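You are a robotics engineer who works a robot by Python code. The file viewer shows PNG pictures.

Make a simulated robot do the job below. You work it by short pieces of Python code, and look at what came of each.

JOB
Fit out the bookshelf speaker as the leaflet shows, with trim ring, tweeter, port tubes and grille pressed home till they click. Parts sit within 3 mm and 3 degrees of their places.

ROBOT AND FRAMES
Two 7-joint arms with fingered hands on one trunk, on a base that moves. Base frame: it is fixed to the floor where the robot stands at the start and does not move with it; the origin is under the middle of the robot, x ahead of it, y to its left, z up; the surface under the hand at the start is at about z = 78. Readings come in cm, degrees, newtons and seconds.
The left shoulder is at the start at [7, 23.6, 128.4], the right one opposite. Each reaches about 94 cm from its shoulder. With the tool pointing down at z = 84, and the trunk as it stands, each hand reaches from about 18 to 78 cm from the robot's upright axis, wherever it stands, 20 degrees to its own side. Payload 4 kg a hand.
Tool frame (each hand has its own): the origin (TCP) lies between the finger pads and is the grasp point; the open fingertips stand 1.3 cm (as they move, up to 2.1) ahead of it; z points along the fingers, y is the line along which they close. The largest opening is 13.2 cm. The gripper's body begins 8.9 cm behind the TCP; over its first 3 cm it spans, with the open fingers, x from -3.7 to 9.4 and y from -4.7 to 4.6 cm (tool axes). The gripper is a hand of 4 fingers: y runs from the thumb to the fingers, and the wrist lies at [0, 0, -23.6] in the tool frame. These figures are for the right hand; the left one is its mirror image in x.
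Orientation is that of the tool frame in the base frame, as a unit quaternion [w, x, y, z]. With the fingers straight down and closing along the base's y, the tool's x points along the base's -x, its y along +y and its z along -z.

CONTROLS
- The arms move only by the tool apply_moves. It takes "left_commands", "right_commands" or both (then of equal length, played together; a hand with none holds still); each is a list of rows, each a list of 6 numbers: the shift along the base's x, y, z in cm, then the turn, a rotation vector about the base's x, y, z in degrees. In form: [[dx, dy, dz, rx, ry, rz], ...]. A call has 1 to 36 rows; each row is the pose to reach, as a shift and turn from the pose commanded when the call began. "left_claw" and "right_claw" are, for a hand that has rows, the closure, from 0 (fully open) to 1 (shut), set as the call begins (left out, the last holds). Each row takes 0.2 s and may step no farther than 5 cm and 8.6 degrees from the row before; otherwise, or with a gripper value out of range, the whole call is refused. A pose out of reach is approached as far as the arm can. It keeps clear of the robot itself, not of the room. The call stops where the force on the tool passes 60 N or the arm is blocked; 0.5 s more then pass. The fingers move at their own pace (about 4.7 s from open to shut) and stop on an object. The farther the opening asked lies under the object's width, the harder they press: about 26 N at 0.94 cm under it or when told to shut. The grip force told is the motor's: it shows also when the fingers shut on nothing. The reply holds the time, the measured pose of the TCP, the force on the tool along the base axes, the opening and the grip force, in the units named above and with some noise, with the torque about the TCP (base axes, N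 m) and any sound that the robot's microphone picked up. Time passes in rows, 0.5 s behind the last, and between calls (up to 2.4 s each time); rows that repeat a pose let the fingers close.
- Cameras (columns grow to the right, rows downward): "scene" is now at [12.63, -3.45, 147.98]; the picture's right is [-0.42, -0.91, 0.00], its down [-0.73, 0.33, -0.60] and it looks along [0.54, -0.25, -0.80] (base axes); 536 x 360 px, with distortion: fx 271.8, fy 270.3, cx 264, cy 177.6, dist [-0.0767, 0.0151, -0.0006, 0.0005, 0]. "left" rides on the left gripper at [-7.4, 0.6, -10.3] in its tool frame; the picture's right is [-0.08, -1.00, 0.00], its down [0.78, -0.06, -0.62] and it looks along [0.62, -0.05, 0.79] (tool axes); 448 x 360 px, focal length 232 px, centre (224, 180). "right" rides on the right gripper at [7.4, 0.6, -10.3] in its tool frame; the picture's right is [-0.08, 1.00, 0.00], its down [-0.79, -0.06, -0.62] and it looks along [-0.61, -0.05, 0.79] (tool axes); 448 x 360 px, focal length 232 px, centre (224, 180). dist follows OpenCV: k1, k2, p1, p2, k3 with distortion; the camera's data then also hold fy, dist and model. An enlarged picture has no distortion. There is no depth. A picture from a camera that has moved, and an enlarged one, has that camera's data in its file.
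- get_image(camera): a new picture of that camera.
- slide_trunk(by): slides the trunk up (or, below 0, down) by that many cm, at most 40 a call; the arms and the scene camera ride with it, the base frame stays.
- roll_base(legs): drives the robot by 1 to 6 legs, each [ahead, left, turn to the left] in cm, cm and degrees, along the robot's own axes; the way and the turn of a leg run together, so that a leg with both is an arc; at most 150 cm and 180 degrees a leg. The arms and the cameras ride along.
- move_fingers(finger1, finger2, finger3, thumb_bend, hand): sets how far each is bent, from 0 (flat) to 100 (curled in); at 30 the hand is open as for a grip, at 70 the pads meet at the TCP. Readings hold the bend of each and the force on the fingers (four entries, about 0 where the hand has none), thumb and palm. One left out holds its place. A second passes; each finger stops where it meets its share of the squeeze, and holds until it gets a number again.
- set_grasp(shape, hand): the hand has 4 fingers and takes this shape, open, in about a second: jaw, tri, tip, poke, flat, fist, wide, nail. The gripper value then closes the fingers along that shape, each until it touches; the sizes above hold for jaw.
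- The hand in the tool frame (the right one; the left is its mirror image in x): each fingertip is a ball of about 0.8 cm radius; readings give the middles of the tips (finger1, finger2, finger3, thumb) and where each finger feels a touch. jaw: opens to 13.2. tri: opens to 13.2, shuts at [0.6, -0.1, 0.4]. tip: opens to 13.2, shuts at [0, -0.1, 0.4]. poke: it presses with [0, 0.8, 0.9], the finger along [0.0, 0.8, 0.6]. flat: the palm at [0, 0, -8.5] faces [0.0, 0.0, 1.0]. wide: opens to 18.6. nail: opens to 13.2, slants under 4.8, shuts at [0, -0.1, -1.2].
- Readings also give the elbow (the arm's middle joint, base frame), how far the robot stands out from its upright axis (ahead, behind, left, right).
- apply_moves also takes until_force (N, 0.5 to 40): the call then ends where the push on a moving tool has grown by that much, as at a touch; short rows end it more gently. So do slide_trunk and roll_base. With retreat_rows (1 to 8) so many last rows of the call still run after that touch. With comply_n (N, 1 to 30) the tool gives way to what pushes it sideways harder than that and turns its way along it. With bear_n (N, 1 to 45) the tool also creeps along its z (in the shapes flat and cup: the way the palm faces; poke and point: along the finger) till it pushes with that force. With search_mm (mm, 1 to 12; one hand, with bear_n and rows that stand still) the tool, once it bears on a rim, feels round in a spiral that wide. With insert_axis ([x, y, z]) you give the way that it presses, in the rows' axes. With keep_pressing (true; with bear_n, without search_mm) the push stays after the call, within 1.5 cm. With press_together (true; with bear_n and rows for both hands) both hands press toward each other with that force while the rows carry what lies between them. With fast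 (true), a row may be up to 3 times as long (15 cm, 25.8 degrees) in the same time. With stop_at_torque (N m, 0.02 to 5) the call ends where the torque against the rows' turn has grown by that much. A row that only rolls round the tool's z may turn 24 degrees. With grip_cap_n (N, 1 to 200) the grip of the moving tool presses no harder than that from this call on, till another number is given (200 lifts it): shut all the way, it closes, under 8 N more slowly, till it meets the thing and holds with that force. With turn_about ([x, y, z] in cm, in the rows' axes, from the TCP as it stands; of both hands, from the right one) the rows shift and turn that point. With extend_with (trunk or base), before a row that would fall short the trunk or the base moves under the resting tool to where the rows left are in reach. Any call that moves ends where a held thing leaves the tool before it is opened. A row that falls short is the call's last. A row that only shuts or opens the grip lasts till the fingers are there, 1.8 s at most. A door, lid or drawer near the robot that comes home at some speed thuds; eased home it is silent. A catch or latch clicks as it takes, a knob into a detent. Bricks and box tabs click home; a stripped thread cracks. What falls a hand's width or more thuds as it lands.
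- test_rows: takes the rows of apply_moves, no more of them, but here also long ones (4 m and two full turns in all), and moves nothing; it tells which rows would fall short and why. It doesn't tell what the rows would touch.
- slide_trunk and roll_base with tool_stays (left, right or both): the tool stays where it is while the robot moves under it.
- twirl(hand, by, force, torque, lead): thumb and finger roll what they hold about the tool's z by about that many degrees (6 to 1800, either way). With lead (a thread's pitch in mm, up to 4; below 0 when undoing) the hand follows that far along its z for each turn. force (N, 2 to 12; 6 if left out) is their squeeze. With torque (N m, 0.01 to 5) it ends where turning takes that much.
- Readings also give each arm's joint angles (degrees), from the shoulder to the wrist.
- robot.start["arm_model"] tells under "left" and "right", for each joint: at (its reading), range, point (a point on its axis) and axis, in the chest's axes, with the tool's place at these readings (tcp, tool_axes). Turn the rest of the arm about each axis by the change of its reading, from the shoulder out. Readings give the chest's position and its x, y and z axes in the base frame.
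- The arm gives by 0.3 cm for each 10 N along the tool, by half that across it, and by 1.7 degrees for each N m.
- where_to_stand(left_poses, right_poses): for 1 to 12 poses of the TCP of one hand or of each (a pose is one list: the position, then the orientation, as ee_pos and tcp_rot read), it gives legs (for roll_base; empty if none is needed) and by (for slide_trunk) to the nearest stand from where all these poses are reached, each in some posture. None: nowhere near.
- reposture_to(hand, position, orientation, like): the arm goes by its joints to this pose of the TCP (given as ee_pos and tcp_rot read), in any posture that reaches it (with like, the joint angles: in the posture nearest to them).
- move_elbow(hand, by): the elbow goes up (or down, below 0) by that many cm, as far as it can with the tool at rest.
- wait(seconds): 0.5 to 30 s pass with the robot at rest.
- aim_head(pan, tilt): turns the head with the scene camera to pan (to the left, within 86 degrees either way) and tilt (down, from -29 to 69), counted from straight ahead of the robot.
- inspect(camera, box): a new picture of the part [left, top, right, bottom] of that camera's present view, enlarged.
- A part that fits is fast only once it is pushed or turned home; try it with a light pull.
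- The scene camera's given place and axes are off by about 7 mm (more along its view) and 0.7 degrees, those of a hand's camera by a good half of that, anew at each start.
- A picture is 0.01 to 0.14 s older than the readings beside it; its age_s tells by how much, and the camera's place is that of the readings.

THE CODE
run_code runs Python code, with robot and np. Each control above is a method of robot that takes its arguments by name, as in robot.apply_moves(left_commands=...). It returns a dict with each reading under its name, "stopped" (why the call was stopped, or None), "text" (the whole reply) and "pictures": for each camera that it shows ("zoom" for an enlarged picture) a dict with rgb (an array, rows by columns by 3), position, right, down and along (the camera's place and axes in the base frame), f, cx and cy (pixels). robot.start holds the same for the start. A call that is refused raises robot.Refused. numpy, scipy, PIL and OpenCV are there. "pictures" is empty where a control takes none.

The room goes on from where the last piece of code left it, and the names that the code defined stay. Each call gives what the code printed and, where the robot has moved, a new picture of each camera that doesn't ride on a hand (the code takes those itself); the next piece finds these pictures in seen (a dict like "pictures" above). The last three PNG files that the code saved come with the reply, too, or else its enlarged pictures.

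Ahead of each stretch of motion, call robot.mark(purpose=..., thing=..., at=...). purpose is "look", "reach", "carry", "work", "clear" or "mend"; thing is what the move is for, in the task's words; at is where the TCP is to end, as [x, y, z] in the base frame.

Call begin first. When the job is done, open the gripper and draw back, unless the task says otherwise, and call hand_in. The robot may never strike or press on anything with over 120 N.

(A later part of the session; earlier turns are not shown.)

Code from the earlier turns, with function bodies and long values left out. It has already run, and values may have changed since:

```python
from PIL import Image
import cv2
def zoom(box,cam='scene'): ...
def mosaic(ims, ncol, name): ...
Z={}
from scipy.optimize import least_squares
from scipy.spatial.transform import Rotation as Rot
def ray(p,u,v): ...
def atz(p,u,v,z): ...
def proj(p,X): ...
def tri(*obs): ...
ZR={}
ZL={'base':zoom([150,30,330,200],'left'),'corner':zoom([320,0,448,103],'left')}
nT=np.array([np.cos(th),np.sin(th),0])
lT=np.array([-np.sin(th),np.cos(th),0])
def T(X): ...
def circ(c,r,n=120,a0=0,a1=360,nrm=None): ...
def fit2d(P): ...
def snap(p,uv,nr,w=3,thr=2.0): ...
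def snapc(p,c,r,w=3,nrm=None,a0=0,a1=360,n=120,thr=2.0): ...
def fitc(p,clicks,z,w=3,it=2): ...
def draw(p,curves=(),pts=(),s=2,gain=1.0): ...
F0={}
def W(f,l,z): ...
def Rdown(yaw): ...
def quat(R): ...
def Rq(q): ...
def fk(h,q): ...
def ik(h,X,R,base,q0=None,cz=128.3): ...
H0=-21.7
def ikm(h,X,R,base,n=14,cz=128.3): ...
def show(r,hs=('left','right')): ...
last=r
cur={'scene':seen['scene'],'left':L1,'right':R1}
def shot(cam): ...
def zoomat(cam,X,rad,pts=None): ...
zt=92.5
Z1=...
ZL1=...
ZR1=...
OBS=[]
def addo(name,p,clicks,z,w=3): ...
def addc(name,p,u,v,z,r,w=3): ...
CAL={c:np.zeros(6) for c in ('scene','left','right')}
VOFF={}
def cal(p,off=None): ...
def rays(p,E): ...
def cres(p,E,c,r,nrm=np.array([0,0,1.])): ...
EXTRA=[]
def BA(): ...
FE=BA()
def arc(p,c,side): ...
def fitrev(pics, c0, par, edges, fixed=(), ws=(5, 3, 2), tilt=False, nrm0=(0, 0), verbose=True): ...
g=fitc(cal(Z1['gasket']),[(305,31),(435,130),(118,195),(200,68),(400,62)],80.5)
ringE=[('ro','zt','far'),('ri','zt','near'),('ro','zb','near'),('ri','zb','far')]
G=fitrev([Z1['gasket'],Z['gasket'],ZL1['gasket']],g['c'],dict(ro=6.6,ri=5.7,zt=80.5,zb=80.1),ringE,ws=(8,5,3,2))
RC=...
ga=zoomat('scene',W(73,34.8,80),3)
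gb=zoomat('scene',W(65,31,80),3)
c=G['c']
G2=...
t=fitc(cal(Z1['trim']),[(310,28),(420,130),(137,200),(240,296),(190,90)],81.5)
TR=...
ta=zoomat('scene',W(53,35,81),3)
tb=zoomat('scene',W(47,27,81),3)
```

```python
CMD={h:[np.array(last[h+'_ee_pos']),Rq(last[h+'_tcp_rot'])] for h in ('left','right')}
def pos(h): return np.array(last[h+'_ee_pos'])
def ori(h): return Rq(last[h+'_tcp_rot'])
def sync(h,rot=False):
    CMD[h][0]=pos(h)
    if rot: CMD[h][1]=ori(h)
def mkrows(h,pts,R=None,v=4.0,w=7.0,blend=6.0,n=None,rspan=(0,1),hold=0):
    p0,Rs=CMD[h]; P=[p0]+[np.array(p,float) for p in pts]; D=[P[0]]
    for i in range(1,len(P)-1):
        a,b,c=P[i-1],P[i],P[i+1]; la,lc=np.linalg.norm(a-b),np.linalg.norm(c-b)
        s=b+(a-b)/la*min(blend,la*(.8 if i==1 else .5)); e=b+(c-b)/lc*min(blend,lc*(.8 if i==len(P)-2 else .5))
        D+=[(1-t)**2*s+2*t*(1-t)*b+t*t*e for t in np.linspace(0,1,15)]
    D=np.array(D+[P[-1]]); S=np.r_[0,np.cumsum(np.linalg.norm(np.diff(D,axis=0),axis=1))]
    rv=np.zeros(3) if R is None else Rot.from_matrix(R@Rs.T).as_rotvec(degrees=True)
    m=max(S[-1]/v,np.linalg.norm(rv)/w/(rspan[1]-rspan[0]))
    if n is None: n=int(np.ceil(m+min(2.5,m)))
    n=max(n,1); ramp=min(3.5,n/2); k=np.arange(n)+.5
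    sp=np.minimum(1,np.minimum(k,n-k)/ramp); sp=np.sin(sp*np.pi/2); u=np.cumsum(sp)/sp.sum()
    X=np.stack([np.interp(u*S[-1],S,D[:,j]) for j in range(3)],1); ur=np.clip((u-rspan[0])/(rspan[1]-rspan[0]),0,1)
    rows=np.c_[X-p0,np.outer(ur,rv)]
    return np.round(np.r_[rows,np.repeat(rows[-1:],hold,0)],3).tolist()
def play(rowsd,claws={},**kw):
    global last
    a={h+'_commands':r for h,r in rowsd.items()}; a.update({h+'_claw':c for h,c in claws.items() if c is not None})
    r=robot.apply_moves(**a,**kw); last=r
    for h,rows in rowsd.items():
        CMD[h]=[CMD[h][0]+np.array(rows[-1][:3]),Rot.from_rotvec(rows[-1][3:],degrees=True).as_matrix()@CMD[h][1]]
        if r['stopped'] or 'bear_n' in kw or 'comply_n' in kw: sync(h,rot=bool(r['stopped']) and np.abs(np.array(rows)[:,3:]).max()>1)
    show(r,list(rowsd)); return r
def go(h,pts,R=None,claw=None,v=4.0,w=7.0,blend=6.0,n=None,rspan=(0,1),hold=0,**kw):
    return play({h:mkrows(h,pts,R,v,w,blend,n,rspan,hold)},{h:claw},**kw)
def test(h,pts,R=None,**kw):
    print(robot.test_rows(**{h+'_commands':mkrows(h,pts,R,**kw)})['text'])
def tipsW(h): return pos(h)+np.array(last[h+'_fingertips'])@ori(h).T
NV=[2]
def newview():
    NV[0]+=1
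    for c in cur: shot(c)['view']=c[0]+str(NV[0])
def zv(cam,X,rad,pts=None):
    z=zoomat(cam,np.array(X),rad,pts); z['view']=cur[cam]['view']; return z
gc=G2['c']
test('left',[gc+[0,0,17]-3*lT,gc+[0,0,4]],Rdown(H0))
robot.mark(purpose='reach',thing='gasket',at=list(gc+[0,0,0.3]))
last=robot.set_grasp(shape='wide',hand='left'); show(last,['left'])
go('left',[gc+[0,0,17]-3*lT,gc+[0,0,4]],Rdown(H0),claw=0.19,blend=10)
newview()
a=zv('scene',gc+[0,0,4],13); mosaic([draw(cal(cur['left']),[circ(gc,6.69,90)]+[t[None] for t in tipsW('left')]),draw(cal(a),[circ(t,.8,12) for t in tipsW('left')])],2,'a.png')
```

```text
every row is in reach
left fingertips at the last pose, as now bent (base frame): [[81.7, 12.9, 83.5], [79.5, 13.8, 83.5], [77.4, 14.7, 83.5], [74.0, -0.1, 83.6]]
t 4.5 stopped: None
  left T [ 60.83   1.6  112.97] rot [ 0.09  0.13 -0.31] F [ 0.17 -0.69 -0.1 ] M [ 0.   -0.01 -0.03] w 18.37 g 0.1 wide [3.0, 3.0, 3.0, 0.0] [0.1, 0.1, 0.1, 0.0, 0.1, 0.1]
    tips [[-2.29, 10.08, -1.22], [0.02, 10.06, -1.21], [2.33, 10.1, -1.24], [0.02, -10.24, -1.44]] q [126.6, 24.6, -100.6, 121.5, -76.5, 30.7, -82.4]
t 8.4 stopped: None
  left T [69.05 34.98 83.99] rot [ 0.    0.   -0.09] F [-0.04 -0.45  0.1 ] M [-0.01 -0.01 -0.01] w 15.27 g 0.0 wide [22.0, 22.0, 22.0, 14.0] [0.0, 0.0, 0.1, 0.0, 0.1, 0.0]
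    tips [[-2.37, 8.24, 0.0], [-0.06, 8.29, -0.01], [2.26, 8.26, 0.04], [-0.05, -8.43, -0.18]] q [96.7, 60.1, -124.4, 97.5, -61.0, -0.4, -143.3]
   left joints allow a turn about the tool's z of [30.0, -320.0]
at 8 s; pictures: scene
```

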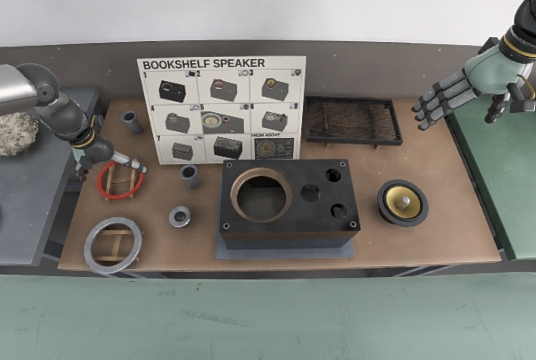

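```python
def mosaic(ims, ncol, name):
    rows=[]
    for i in range(0,len(ims),ncol):
        h=max(m.shape[0] for m in ims[i:i+ncol]); rows.append(np.concatenate([np.pad(m,((0,h-m.shape[0]),(0,0),(0,0))) for m in ims[i:i+ncol]],1))
    w=max(r.shape[1] for r in rows); M=np.concatenate([np.pad(r,((0,0),(0,w-r.shape[1]),(0,0))) for r in rows],0)
    s=min(1,1792/M.shape[1],1300/M.shape[0])
    if s<1: M=cv2.resize(M,None,fx=s,fy=s,interpolation=cv2.INTER_AREA); print(name,'scaled',s)
    Image.fromarray(M).save(name)
zl=zv('left',W(64,34.8,80),7); zt3=zv('left',TR['c'],9); ztw=zv('left',FE['tw_o'][:3]-[0,0,2],5)
mosaic([draw(cal(cur['left']),[circ(gc,6.69,90)]+[t[None] for t in tipsW('left')]),draw(cal(a),[circ(t,.8,12) for t in tipsW('left')],s=1.6)],2,'a.png')
mosaic([draw(cal(zt3),[circ(TR['c'],7.31,60)],gain=1.4),draw(cal(ztw),[circ(FE['tw_o'][:3],2.675,30)],gain=1.4)],2,'b.png')
G3=fitrev([Z1['gasket'],Z['gasket'],cur['left']],gc,dict(ro=6.62,ri=5.8,zt=80.2,zb=79.8),ringE,ws=(4,3,2))
mosaic([G3['ims'][0],G3['ims'][2]],2,'c.png')
```

```text
T [69.18 35.   79.66] tilt [-0. -0.] {'ro': 6.72, 'ri': 5.76, 'zt': 79.66, 'zb': 79.67} inl 483 / 644
at 8 s; pictures: a.png, b.png, c.png
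```

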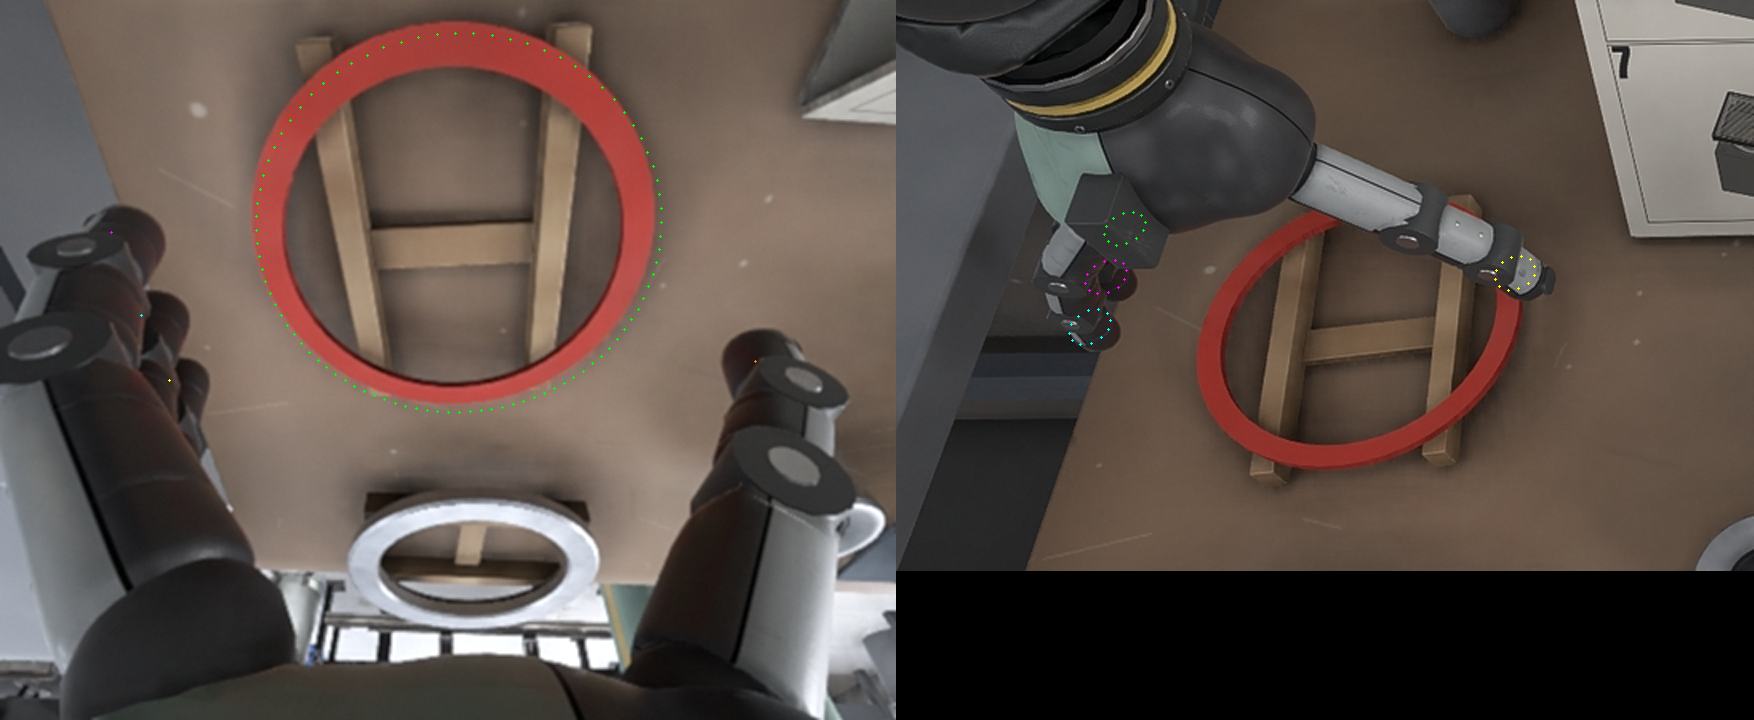

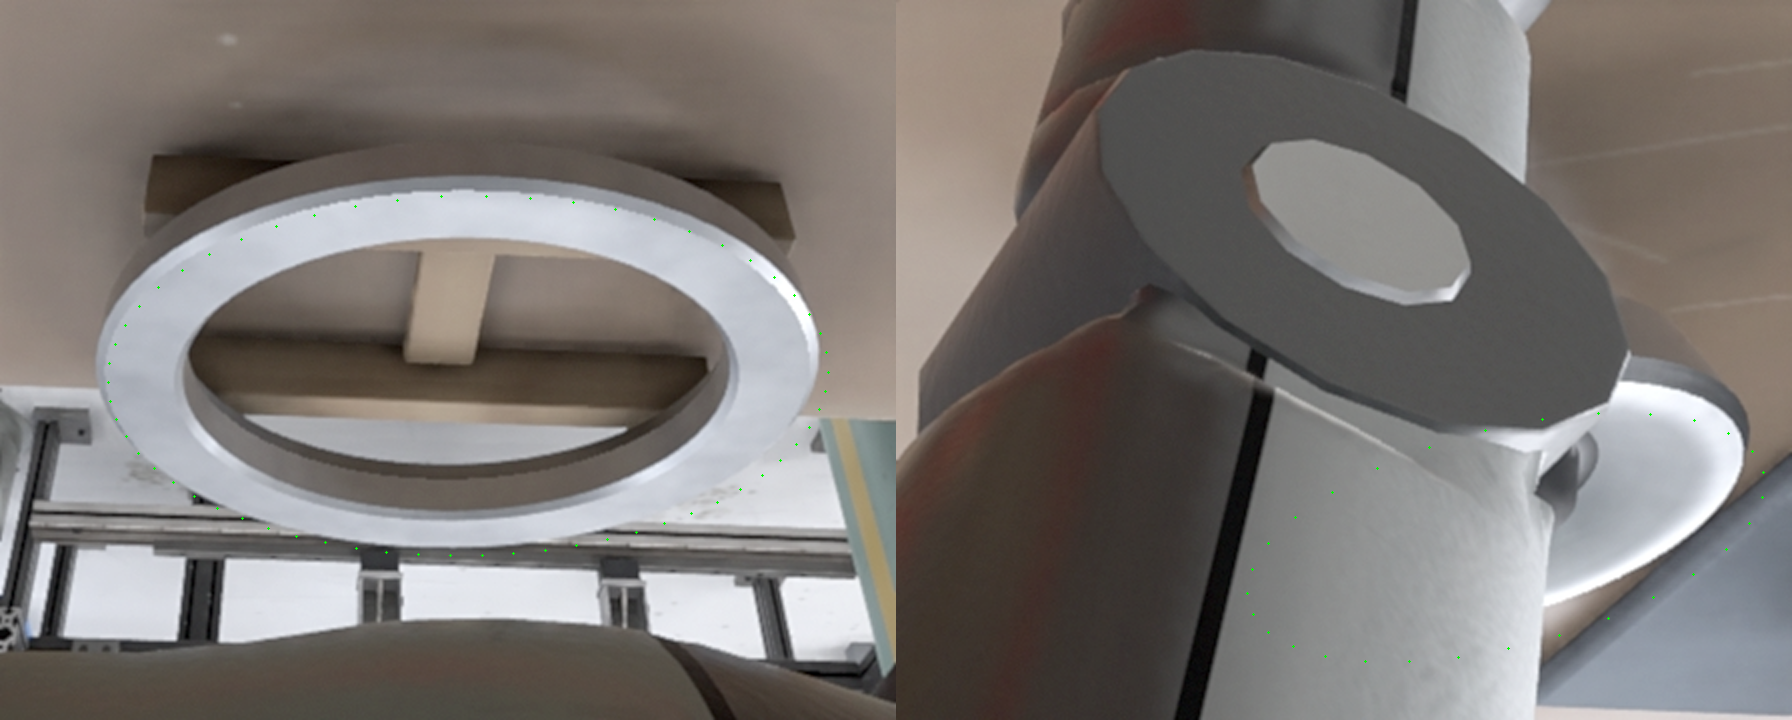

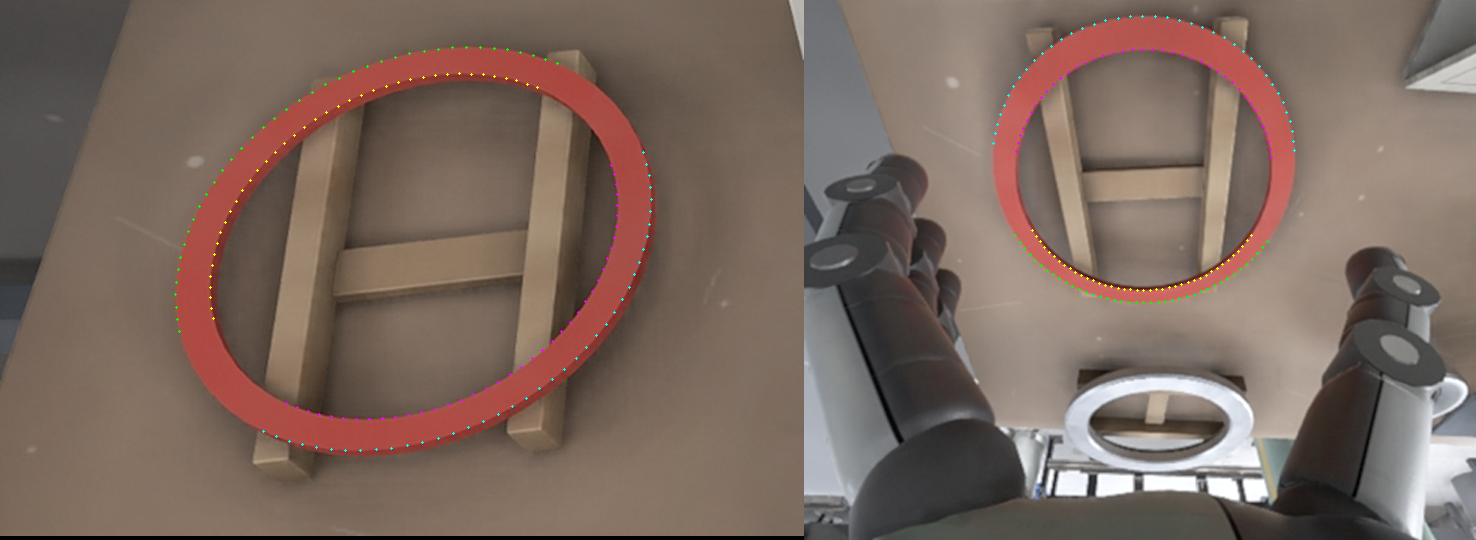

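```python
def addm(name,p,c,r,ws=(5,3,2),a=(0,360),img=None):
    q=dict(cal(p)); x=[c[0],c[1],r]
    if img is not None: q['rgb']=img
    for w in ws:
        E=snapc(q,[x[0],x[1],c[2]],x[2],w,None,*a); x,res=fit2d(np.array([atz(q,u,v,c[2]) for u,v in E]))
    sc=np.linalg.norm(np.array(c)-q['position'])/q['f']; ok=abs(res)<0.9*sc
    o=dict(name=name,p=p,c=np.array([x[0],x[1],c[2]]),r=x[2],E=E[ok],n=int(ok.sum())); OBS.append(o); print(name,p['view'],T(o['c']),round(2*x[2],2),o['n']); return o
def addk(name,p,clicks,z,ws=(3,2)):
    q=cal(p); x,_=fit2d(np.array([atz(q,u,v,z) for u,v in clicks])); return addm(name,p,[x[0],x[1],z],x[2],ws)
L3=cur['left']
for p in (Z1['gasket'],Z['gasket'],L3):
    addm('g_o',p,G3['c'],6.72,(3,2)); addm('g_i',p,G3['c'],5.76,(3,2))
o1=addk('t_o',zt3,[(235,95),(52,180),(406,175),(225,273),(100,125),(360,122)],81)
o2=addk('t_o',ZL1['trim'],[(160,27),(68,110),(130,243),(280,70),(350,135),(100,45)],81)
o3=addk('t_o',Z1['trim'],[(310,29),(416,130),(135,200),(240,298),(345,262),(190,88)],81)
FE=BA()
mosaic([draw(cal(o['p']),[circ(FE['t_o'][:3],FE['t_o'][3],60)],o['E'],s=1.2) for o in (o1,o2,o3)],3,'a.png')
def red(p):
    q=dict(p); im=p['rgb'].astype(float); k=np.clip((im[:,:,0]-1.45*im[:,:,1])*4+10,0,160).astype(np.uint8); q['rgb']=np.dstack([k]*3); return q
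G3=fitrev([red(Z1['gasket']),red(Z['gasket']),red(L3)],G3['c'],dict(ro=6.68,ri=5.78,zt=FE['g_o'][2],zb=FE['g_o'][2]-.3),ringE,ws=(4,3,2))
```

```text
g_o s1 [69.18 35.   79.66] 13.45 119
g_i s1 [69.18 35.   79.66] 11.54 118
g_o s0 [69.28 34.97 79.66] 13.45 86
g_i s0 [69.28 34.97 79.66] 11.53 80
g_o l3 [69.17 35.   79.66] 13.44 120
g_i l3 [69.17 35.01 79.66] 11.5 119
t_o l3 [50.15 32.24 81.  ] 14.08 84
t_o l1 [49.49 31.97 81.  ] 14.3 74
t_o s1 [49.47 31.97 81.  ] 14.26 108
scene [-0.04 -0.42 -1.13  0.25  0.92 -0.03] [0.16 0.17 0.21 0.06 0.07 0.08]
left [-0.35 -0.1  -0.24 -0.03 -0.35 -0.1 ] [0.16 0.18 0.19 0.06 0.08 0.08]
right [-0.05 -0.13  0.03 -0.13 -0.15  0.26] [0.14 0.17 0.19 0.12 0.09 0.08]
l1 [-0.01 -0.03  0.01 -0.01 -0.01 -0.01]
l3 [ 0.    0.03 -0.01  0.01 -0.01  0.  ]
r0 [ 0.01 -0.01 -0.02  0.01  0.02  0.02]
r1 [-0.01  0.01  0.02 -0.01 -0.03 -0.  ]
s0 [0.   0.02 0.   0.   0.01 0.01]
s1 [-0.   -0.02 -0.01  0.    0.   -0.01]
g_i [69.36 35.14 79.76] D 11.54 [0.17 0.16 0.2 ]
g_o [69.36 35.14 79.76] D 13.47 [0.17 0.16 0.2 ]
hpf [ 62.33 -22.37  93.22] D 3.67 [0.15 0.14 0.2 ]
hpn [ 53.35 -22.4   93.22] D 3.68 [0.15 0.14 0.2 ]
htw [ 57.82 -16.6   93.22] D 4.49 [0.15 0.14 0.2 ]
plug [ 59.   -42.71  86.01] D 1.8 [0.16 0.15 0.21]
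rec [57.77 -5.61 93.21] D 13.62 [0.15 0.14 0.2 ]
sFL [65.24  1.89 93.26] D 1.21 [0.16 0.15 0.2 ]
sFR [ 65.3  -25.06  93.25] D 1.21 [0.15 0.14 0.2 ]
sNL [50.28  1.84 93.26] D 1.22 [0.15 0.14 0.2 ]
sNR [ 50.36 -25.1   93.24] D 1.2 [0.15 0.14 0.2 ]
t_o [49.71 32.32 80.76] D 14.37 [0.16 0.16 0.2 ]
tw_i [56.85 15.63 81.22] D 2.98 [0.16 0.15 0.2 ]
tw_o [56.85 15.63 81.63] D 5.38 [0.16 0.15 0.2 ]
T [69.36 35.14 79.74] tilt [-0. -0.] {'ro': 6.77, 'ri': 5.73, 'zt': 79.74, 'zb': 79.4} inl 518 / 640
at 8 s; pictures: a.png
```

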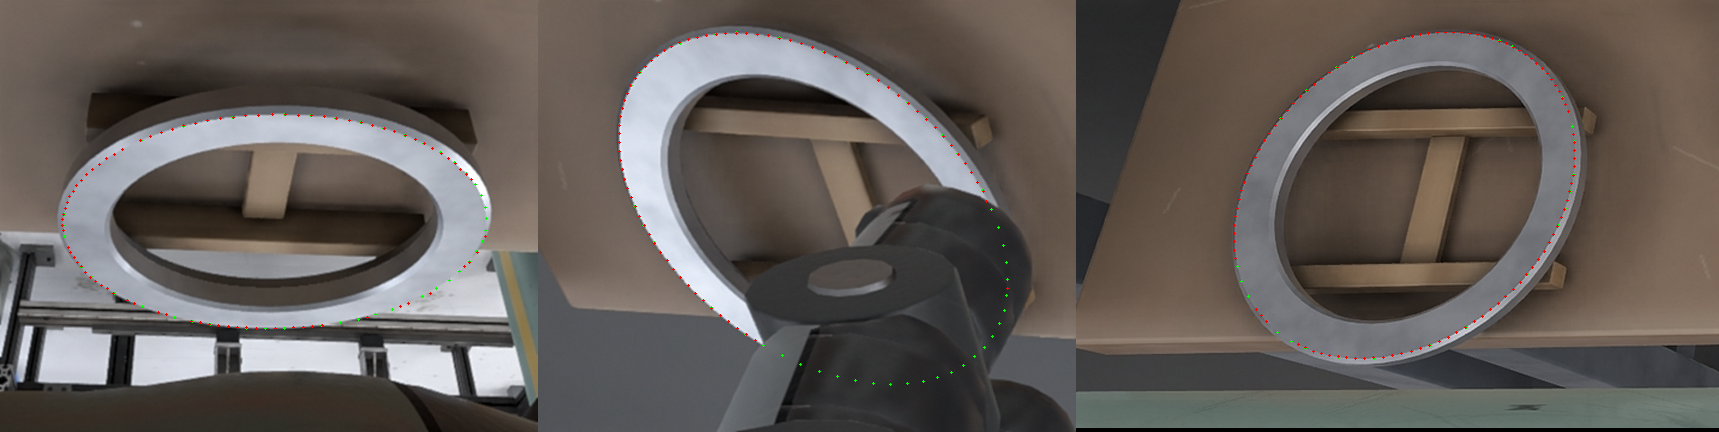

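```python
def ball(p,c,r=0.8,n=30):
    d=c-cal(p)['position']; return circ(c,r,n,nrm=d)
tp=tipsW('left')
fa=zv('left',None,0,pts=np.r_[circ(tp[0],1.6),circ(tp[2],1.6)]); fb=zv('left',tp[3],2)
sa=zv('scene',tp[1],3); sb=zv('scene',tp[3],3)
tr=tipsW('right'); ra=zv('scene',tr[1],4); rb=zv('right',None,0,pts=np.r_[circ(tr[0],1.6),circ(tr[2],1.6)]); rc=zv('right',tr[3],2); rd=zv('scene',tr[3],3)
mosaic([draw(cal(p),[ball(p,t) for t in tp],s=1.6,gain=1.6) for p in (fa,fb,sa,sb)],2,'a.png')
mosaic([draw(cal(p),[ball(p,t) for t in tr],s=1.6,gain=1.6) for p in (rb,rc,ra,rd)],2,'b.png')
```

```text
at 8 s; pictures: a.png, b.png
```

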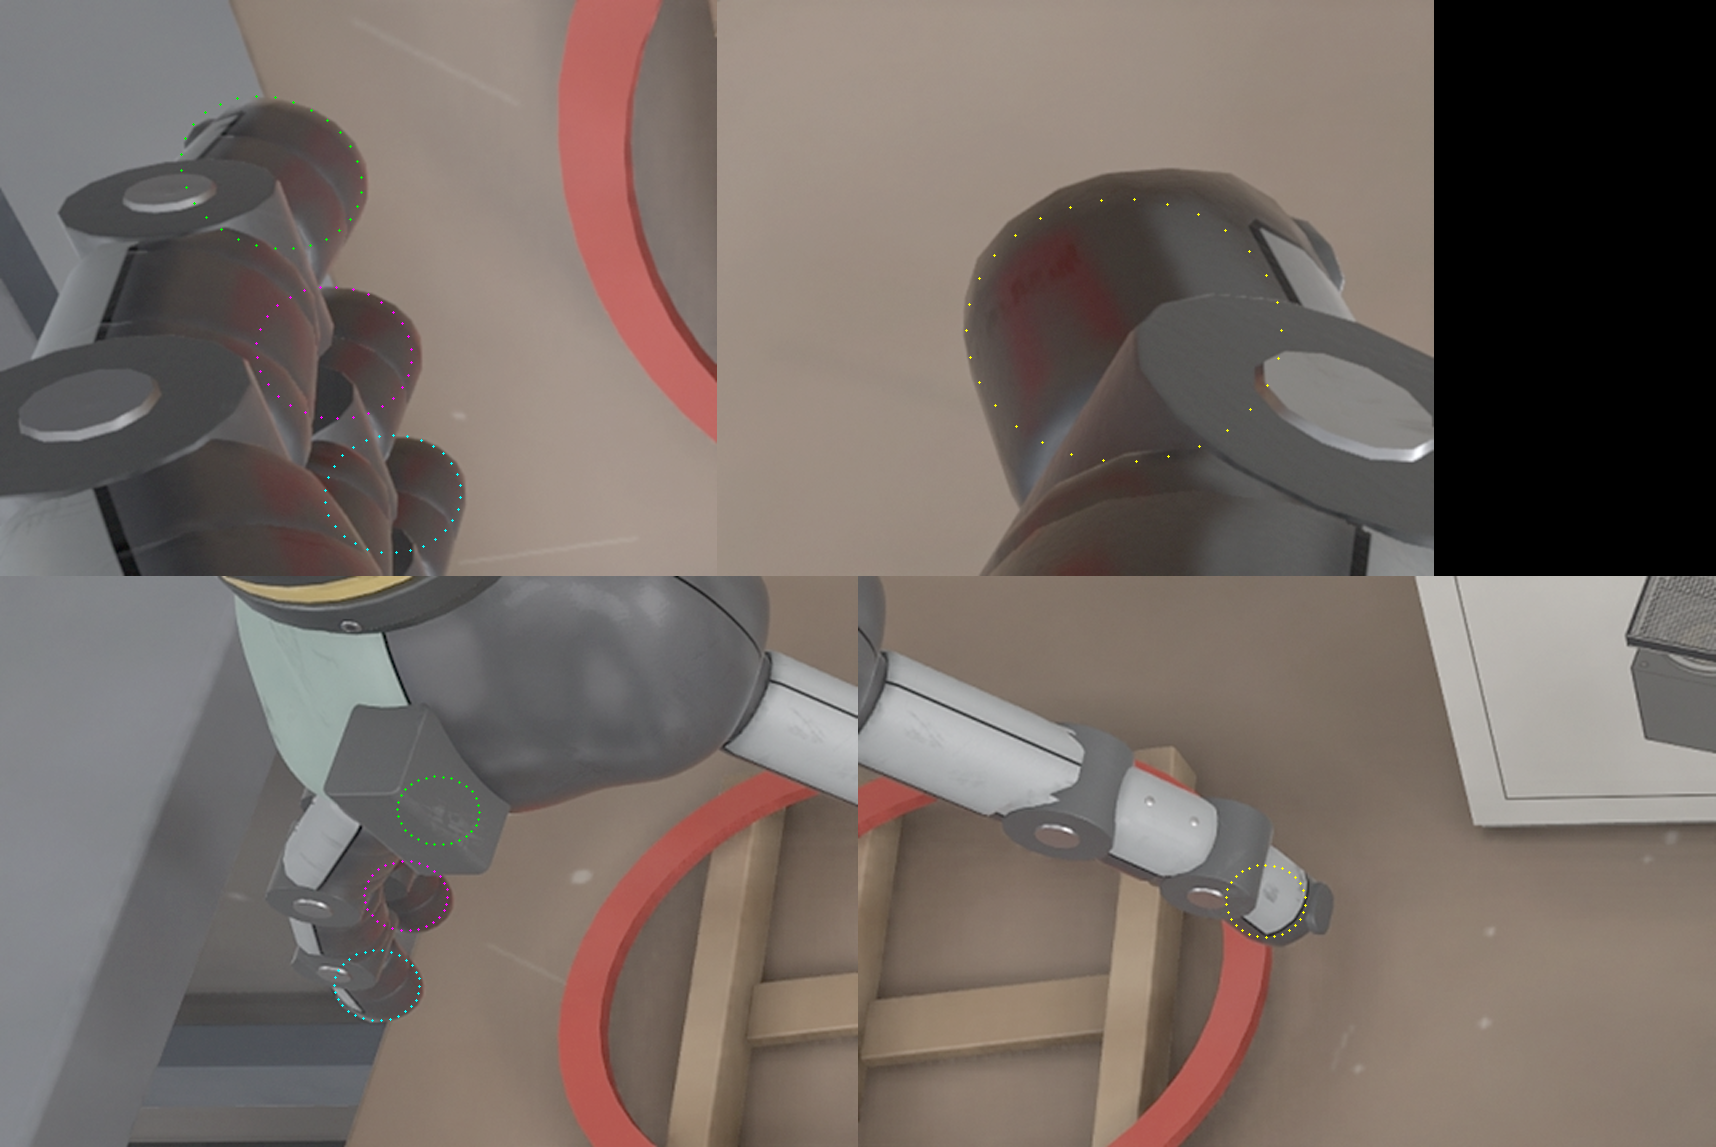

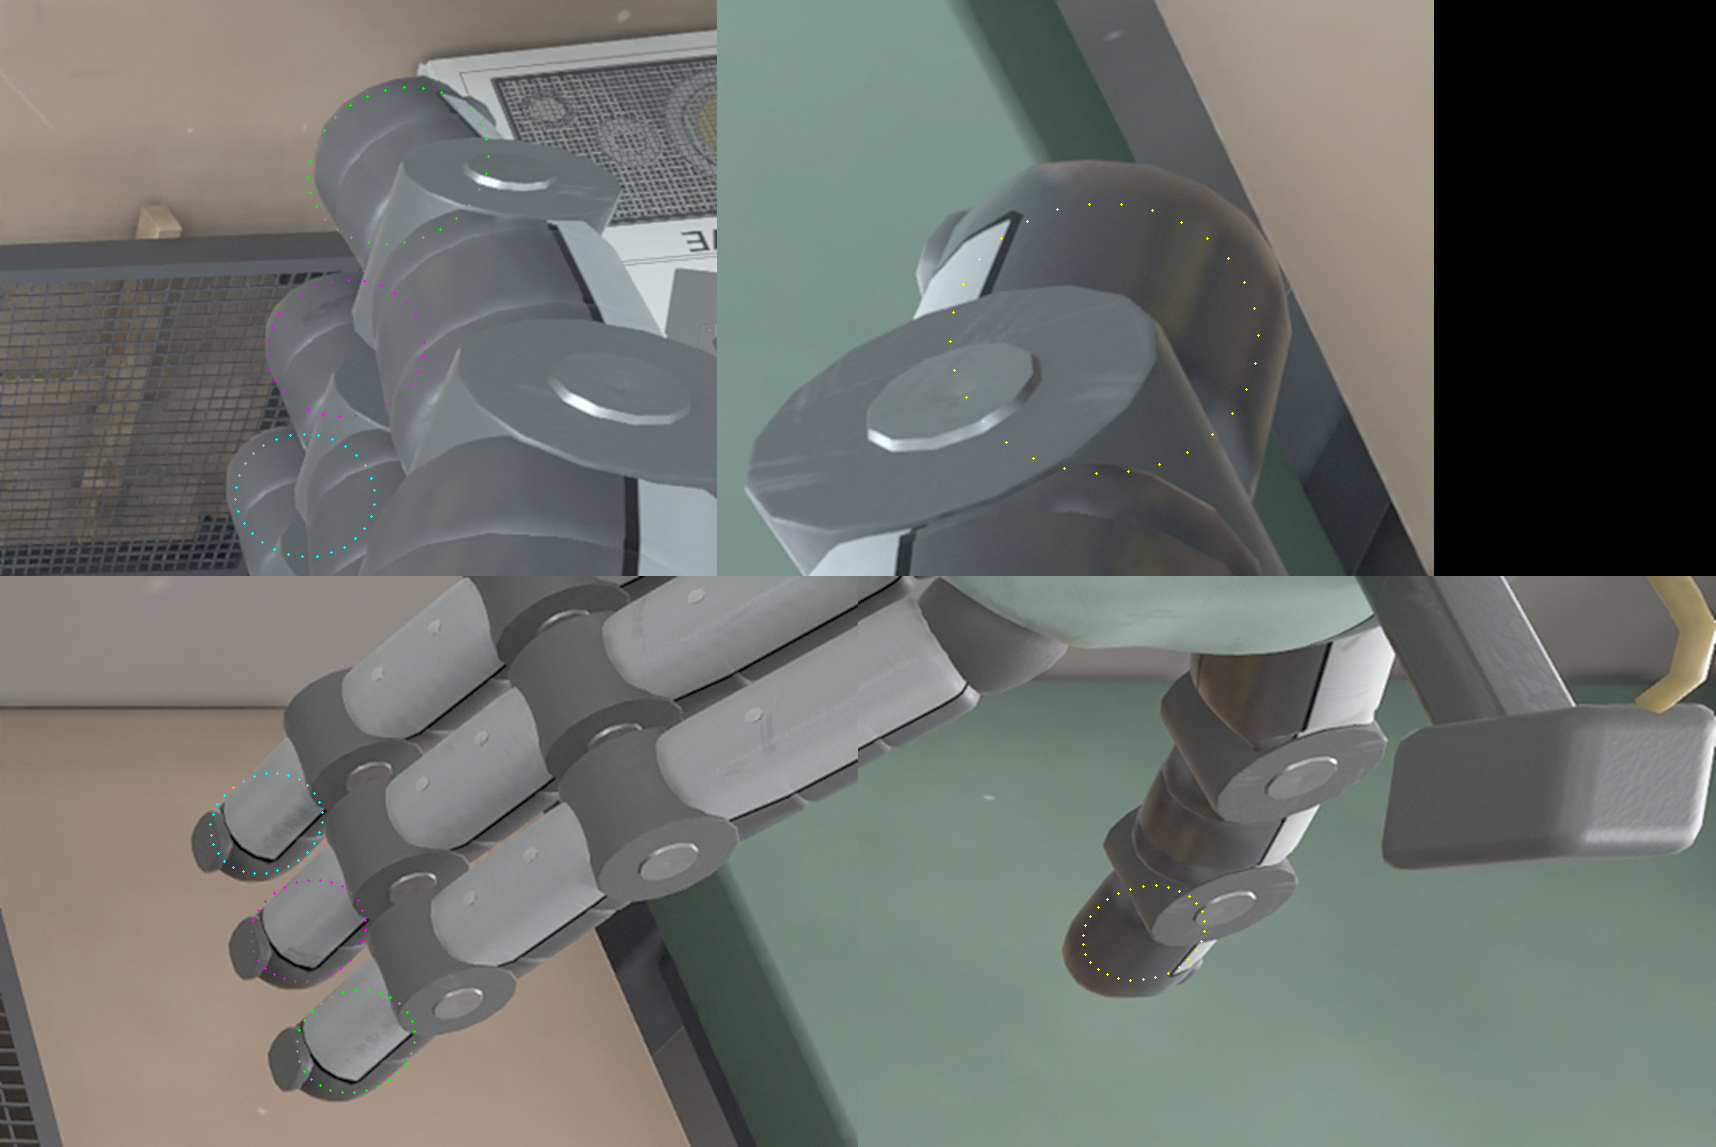

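```python
gc=FE['g_o'][:3].copy(); sync('left')
robot.mark(purpose='reach',thing='gasket',at=[gc[0],gc[1],80.05])
go('left',[[gc[0],gc[1],80.05]],v=2)
r=play({'left':[[0]*6]*3},{'left':1.0},grip_cap_n=7); print(r['text'])
newview(); tp=tipsW('left'); print([T(t) for t in tp])
mosaic([draw(cal(cur['left']),[circ(gc,6.73,90)]),draw(cal(zv('scene',gc,10)),[circ(gc,6.73,60)],s=1.6)],2,'a.png')
```

```text
t 9.6 stopped: None
  left T [69.11 35.19 80.04] rot [ 0.    0.   -0.09] F [ 0.43  0.28 -0.3 ] M [ 0.02 -0.01  0.  ] w 15.27 g 0.0 wide [22.0, 22.0, 22.0, 14.0] [0.0, 0.0, 0.1, 0.1, 0.0, 0.0]
    tips [[-2.37, 8.24, 0.0], [-0.06, 8.29, -0.01], [2.26, 8.26, 0.04], [-0.05, -8.43, -0.18]] q [91.3, 57.7, -124.9, 93.3, -56.0, -1.1, -144.6]
   left joints allow a turn about the tool's z of [30.0, -320.0]
t 12.0 stopped: None
  left T [69.13 35.17 80.08] rot [ 0.    0.   -0.09] F [-0.09  0.5   0.  ] M [ 0.01  0.07 -0.01] w 12.75 g 6.6 wide [32.0, 29.0, 32.0, 32.0] [2.9, 2.4, 2.2, 0.0, 7.2, 0.0]
    tips [[-2.25, 7.12, 0.49], [-0.08, 7.56, 0.33], [2.26, 7.05, 0.63], [0.02, -7.4, 0.3]] q [91.4, 57.7, -124.9, 93.3, -56.1, -1.1, -144.6]
   left_mean force [-0.04, 0.05, 0.14]
   left_touch [[-2.14, 6.48, 0.29], [-0.03, 6.79, 0.21], [2.05, 6.53, 0.35], [-0.01, -6.62, 0.22]]
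   right_mean force [-0.06, 0.04, 0.25]
   left joints allow a turn about the tool's z of [30.0, -320.0]
time: 12.0
left_ee_pos: [77.24, 7.12, 80.08]
left_tcp_rot: [0.0, 0.189, 0.982, 0.0]
left_ft_force: [0.1, 0.5, 0.0]
left_mean force: [-0.04, 0.05, 0.14]
left_wrist_torque: [0.04, 0.06, -0.01]
left_gripper_width: 12.75
left_grip_force: 6.6
left_shape: wide
left_bend: [32.0, 29.0, 32.0, 32.0]
left_finger forces: [2.9, 2.4, 2.2, 0.0, 7.2, 0.0]
left_fingertips: [[-2.25, 7.12, 0.49], [-0.08, 7.56, 0.33], [2.26, 7.05, 0.63], [0.02, -7.4, 0.3]]
left_touch: [[-2.14, 6.48, 0.29], [-0.03, 6.79, 0.21], [2.05, 6.53, 0.35], [-0.01, -6.62, 0.22]]
left_joint angles: [91.4, 57.7, -124.9, 93.3, -56.1, -1.1, -144.6]
left_elbow: [61.88, 25.29, 127.12]
right_ee_pos: [45.52, -65.27, 109.64]
right_tcp_rot: [0.0, 0.192, 0.981, 0.001]
right_ft_force: [0.3, -0.1, 0.1]
right_mean force: [-0.06, 0.04, 0.25]
right_wrist_torque: [0.02, 0.0, 0.02]
right_gripper_width: 13.2
right_grip_force: 0.0
right_shape: jaw
right_bend: [30.0, 30.0, 30.0, 30.0]
right_finger forces: [0.0, 0.0, 0.0, 0.0, 0.0, 0.1]
right_fingertips: [[2.26, 7.27, 0.5], [-0.03, 7.36, 0.51], [-2.29, 7.43, 0.46], [-0.05, -7.5, 0.38]]
right_joint angles: [-24.5, 132.3, 20.7, 113.5, -63.7, 30.1, 47.6]
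right_elbow: [16.84, -63.99, 149.36]
left joints allow a turn about the tool's z of: [30.0, -320.0]
trunk travel left (down, up): [-76.3, 17.7]
robot x, y, heading: [17.45, -11.91, -22.2]
stands out: [58.8, 28.8, 59.6, 57.0]
chest position: [17.43, -12.28, 128.54]
chest axes: [[0.9265, -0.3762, -0.0031], [0.3762, 0.9265, -0.0002], [0.0029, -0.001, 1.0]]
head pan, tilt: [-0.1, 61.9]
[array([71.39, 42.29, 79.59]), array([69.23, 42.73, 79.75]), array([66.88, 42.23, 79.45]), array([69.1 , 27.77, 79.78])]
at 12 s; pictures: scene, a.png
```

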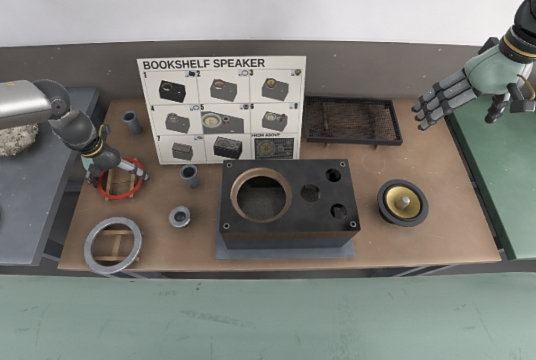

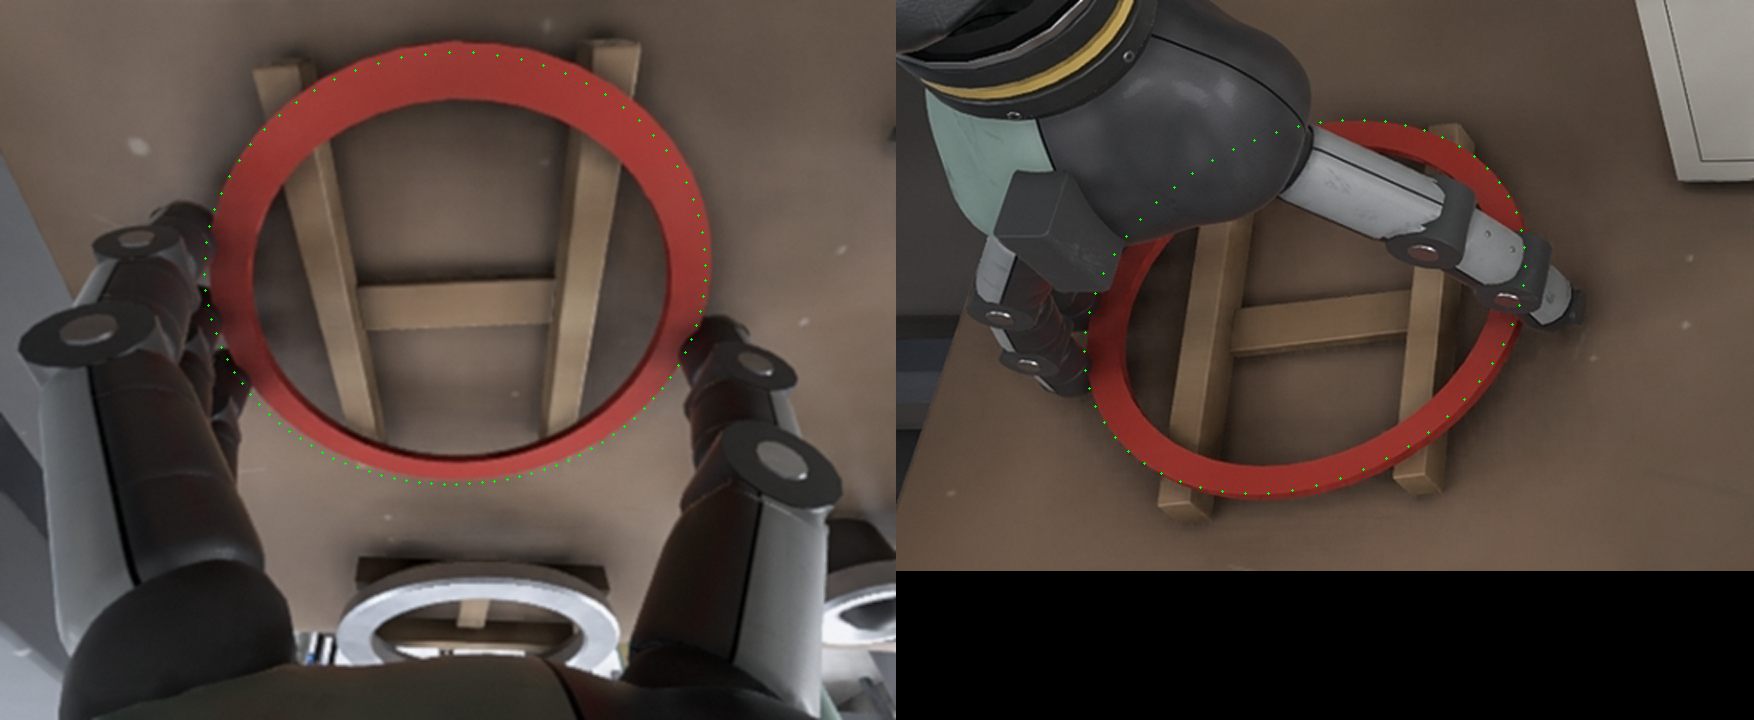

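```python
L4=cur['left']
def intool(h,X): return ori(h).T@(X-pos(h))
G4=fitrev([L4],gc,dict(ro=6.735,ri=5.77,zt=79.76),[('ro','zt','all'),('ri','zt','all')],fixed=('ro','ri'),ws=(8,5,3,2),tilt=True)
print('in tool',intool('left',G4['c']))
def blob(p,u,v,w=5):
    u0,v0=int(round(u)),int(round(v)); a=p['rgb'][v0-w:v0+w+1,u0-w:u0+w+1].astype(float).mean(2); a=np.clip(a-np.median(a)-0.3*(a.max()-np.median(a)),0,None)
    yy,xx=np.mgrid[-w:w+1,-w:w+1]; return u0+(a*xx).sum()/a.sum(), v0+(a*yy).sum()/a.sum()
for s1,l3,l4 in [((130,107),(99,55),(69,73)),((484,202),(371,131),(402,161))]:
    o1=(cal(Z1['gasket']),*blob(Z1['gasket'],*s1,8)); o3=(cal(L3),*blob(L3,*l3,7)); o4=(cal(L4),*blob(L4,*l4,8))
    X,e=tri(o1,o3); print(T(X),e,T(atz(*o4,X[2])))
print(intool('left',L4['position']),cur['scene']['position'],cur['scene']['along']*100,cur['scene']['right']*100)
z=zv('scene',FE['rec'][:3],10); fitrev([z],FE['rec'],dict(ro=6.81,zt=FE['rec'][2]),[('ro','zt','all')],fixed=('zt',)); 
z=zv('right',FE['sFR'][:3],4); fitrev([z],FE['sFR'],dict(ro=.605,zt=FE['sFR'][2]),[('ro','zt','all')],fixed=('zt','ro'));
```

```text
T [69.52 35.03 79.65] tilt [-0.21 -0.11] {'ro': 6.74, 'ri': 5.77, 'zt': 79.65} inl 102 / 118
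in tool [-0.39 -0.15  0.43]
[73.13 43.56 77.99] [0.01, 0.01] [73.33 43.47 77.99]
[68.75 25.38 78.86] [1.32, 1.32] [70.09 24.71 78.86]
[ -7.58   0.34 -10.3 ] [ 28.29 -16.66 147.06] [ 43.42 -17.71 -88.32] [-37.73 -92.61   0.02]
T [57.74 -5.61 93.21] tilt [ 0. -0.] {'ro': 6.81, 'zt': 93.21} inl 65 / 67
T [ 65.32 -25.13  93.25] tilt [-0. -0.] {'ro': 0.6, 'zt': 93.25} inl 66 / 66
at 12 s; pictures: 095_zoom.png, 096_zoom.png
```

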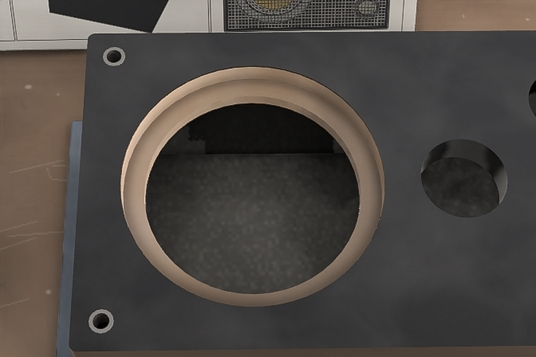

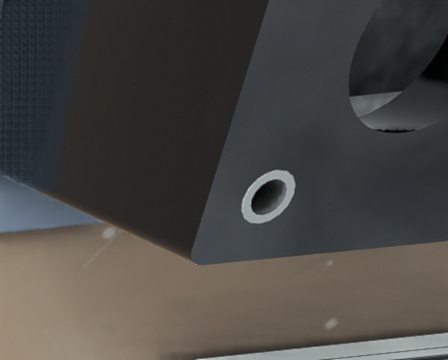

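```python
rc=FE['rec'][:3].copy()
tgt=rc+(CMD['left'][0]-gc)+0.08*lT; tgt[2]=95.9
robot.mark(purpose='carry',thing='gasket',at=[tgt[0],tgt[1],94.8])
go('left',[CMD['left'][0]+W(-2,-2,19),tgt+[0,0,3.5],tgt],v=3.5,blend=14)
newview(); L5=cur['left']; S5=zv('scene',rc,9)
mosaic([draw(cal(L5),[circ(rc,6.81,90)]),draw(cal(S5),[circ(rc,6.81,60)],s=1.6)],2,'a.png')
```

```text
t 16.9 stopped: None
  left T [57.46 -5.52 95.88] rot [ 0.11  0.02 -0.09] F [0.24 0.2  0.5 ] M [ 0.01 -0.03  0.  ] w 12.74 g 7.1 wide [32.0, 29.0, 32.0, 32.0] [2.8, 2.4, 2.1, 0.1, 7.2, 0.0]
    tips [[-2.25, 7.12, 0.49], [0.06, 7.54, 0.5], [2.34, 7.07, 0.57], [0.02, -7.4, 0.3]] q [107.1, 8.9, -108.9, 119.6, -67.8, 6.7, -70.3]
   left_touch [[-2.13, 6.51, 0.34], [-0.02, 6.81, 0.17], [2.01, 6.49, 0.35], [0.01, -6.6, 0.32]]
   left joints allow a turn about the tool's z of [110.0, -240.0]
at 17 s; pictures: scene, a.png
```

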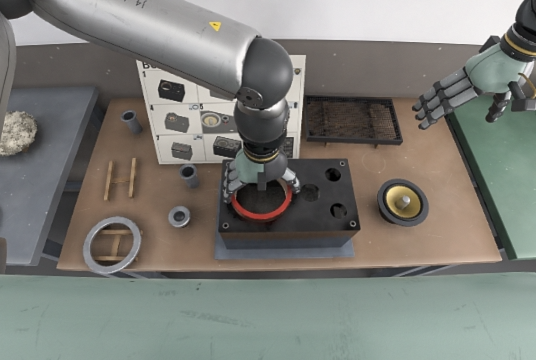

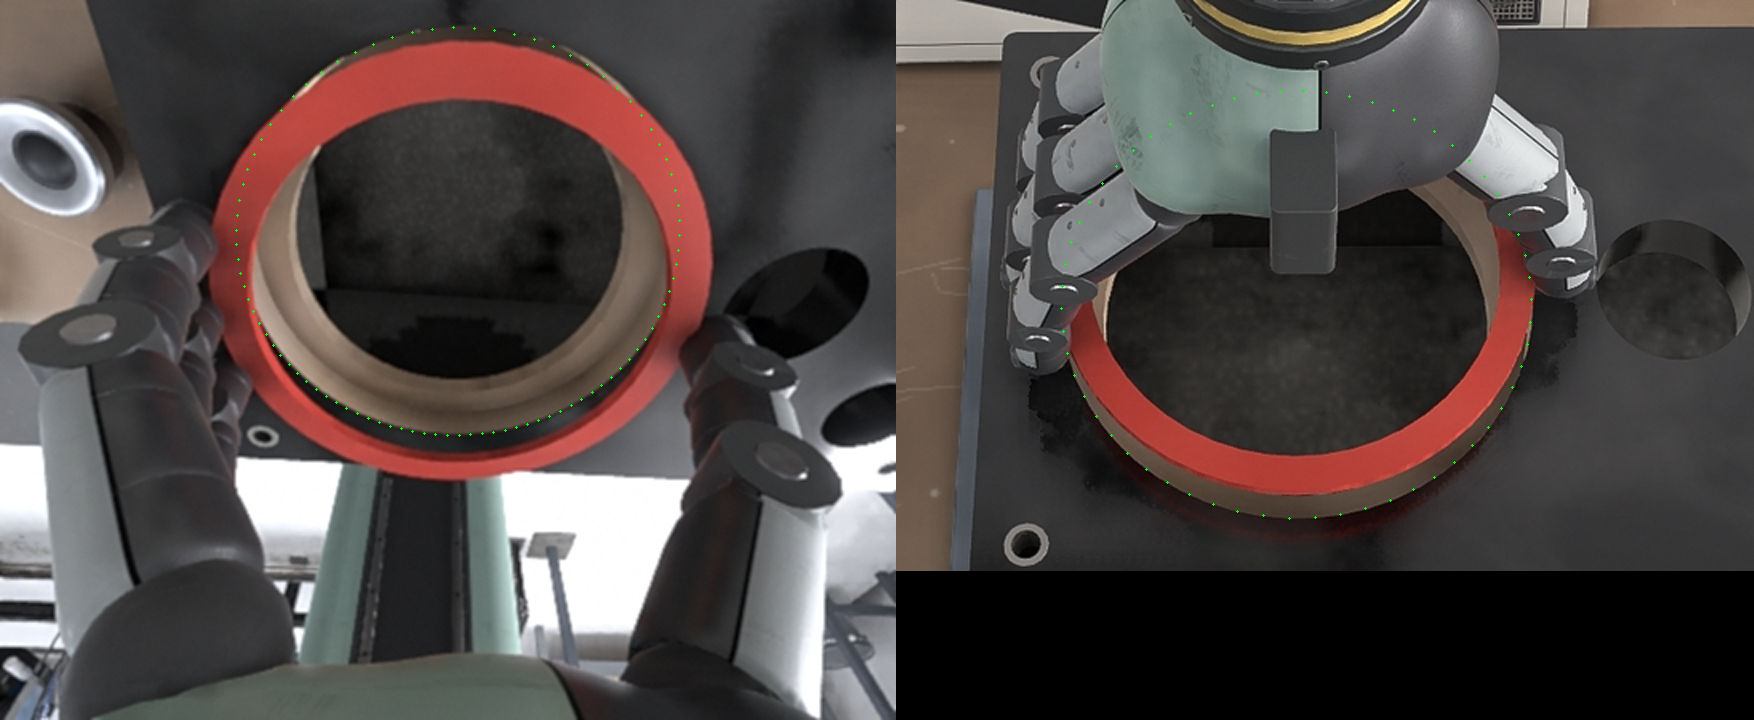

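```python
def regview(pics,circles,ws=(4,3,2),sig=(.15,.15,.15,.08,.08,.08),thr=5):
    vw=pics[0]['view']; x=np.array(VOFF.get(vw,np.zeros(6)),float); cam=pics[0]['cam']
    for w in ws:
        ob=[]
        for p in pics:
            q=cal(p,CAL[cam]+x)
            for cc in circles:
                c,r=cc[0][:3],cc[0][3]; a=arc(q,c,cc[1]); E=snapc(q,c,r,w,None,*a,n=int(np.clip(r*20,24,120)),thr=thr)
                if len(E)>3: ob.append((p,E,c,r))
        f=lambda x: np.concatenate([cres(cal(p,CAL[cam]+x),E,c,r) for p,E,c,r in ob]+[np.tile(x/np.array(sig)*0.005,100)])
        r=least_squares(f,x,loss='cauchy',f_scale=0.01*w); x=r.x
    VOFF[vw]=x; print(vw,x,'inl',int((abs(r.fun[:-600])<.03).sum()),'/',len(r.fun)-600)
RC=fitrev([Z1['cabL'],ZL1['rec'],ZR['cab'],Z['cabL']],FE['rec'],dict(ro=6.81,zt=93.21,ri=5.7,zl=91.9,zb=91.1),[('ro','zt','all'),('ri','zl','near'),('ri','zb','far'),('ri','zl','far')])
recC=[(FE['rec'],'all'),(np.r_[rc[:2],RC['P']['zb'],RC['P']['ri']],'far')]; sockC=[(FE[k],'all') for k in ('sNL','sFL','sNR','sFR')]; holeC=[(FE[k],'all') for k in ('htw','hpf','hpn')]
def meas_gasket():
    Lz=zv('left',pos('left')-[0,0,.5],7.6); Sz=zv('scene',rc-2*nT,9)
    regview([Lz],recC+sockC[:1]); regview([Sz],[(FE['rec'],'near')]+sockC[:1]+holeC[:1])
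    c0=pos('left')+ori('left')@[-.39,-.15,.43]; e=[('ro','zt','all'),('ri','zt','all')]
    A=fitrev([Lz],c0,dict(ro=6.735,ri=5.77,zt=c0[2]),e,fixed=('ro','ri'),ws=(8,5,3,2),tilt=True)
    B=fitrev([Lz,Sz],A['c'],dict(ro=6.735,ri=5.77,zt=A['c'][2]),[('ro','zt','all',[0]),('ri','zt','all',[0]),('ro','zt','near',[1]),('ri','zt','near',[1])],ws=(4,3,2),tilt=True)
    print('offset',T(A['c']-rc),T(B['c']-rc)); mosaic([draw(cal(p),[circ(rc,6.81,90),circ(B['c'],B['P']['ro'],90,nrm=B['n'])],s=1.7) for p in (Lz,Sz)],2,'a.png'); return B
B=meas_gasket()
```

```text
T [57.79 -5.61 93.16] tilt [-0. -0.] {'ro': 6.82, 'zt': 93.16, 'ri': 5.7, 'zl': 91.86, 'zb': 91.04} inl 818 / 905
l5 [-0.08  0.05 -0.    0.    0.    0.04] inl 205 / 220
s5 [-0.02 -0.   -0.01  0.01  0.01 -0.  ] inl 181 / 188
T [57.68 -5.56 95.51] tilt [-0.38 -0.3 ] {'ro': 6.74, 'ri': 5.77, 'zt': 95.51} inl 109 / 121
T [57.69 -5.56 95.51] tilt [-0.27 -0.36] {'ro': 6.73, 'ri': 5.76, 'zt': 95.51} inl 193 / 229
offset [-0.09  0.05  2.3 ] [-0.08  0.04  2.31]
at 17 s; pictures: a.png
```

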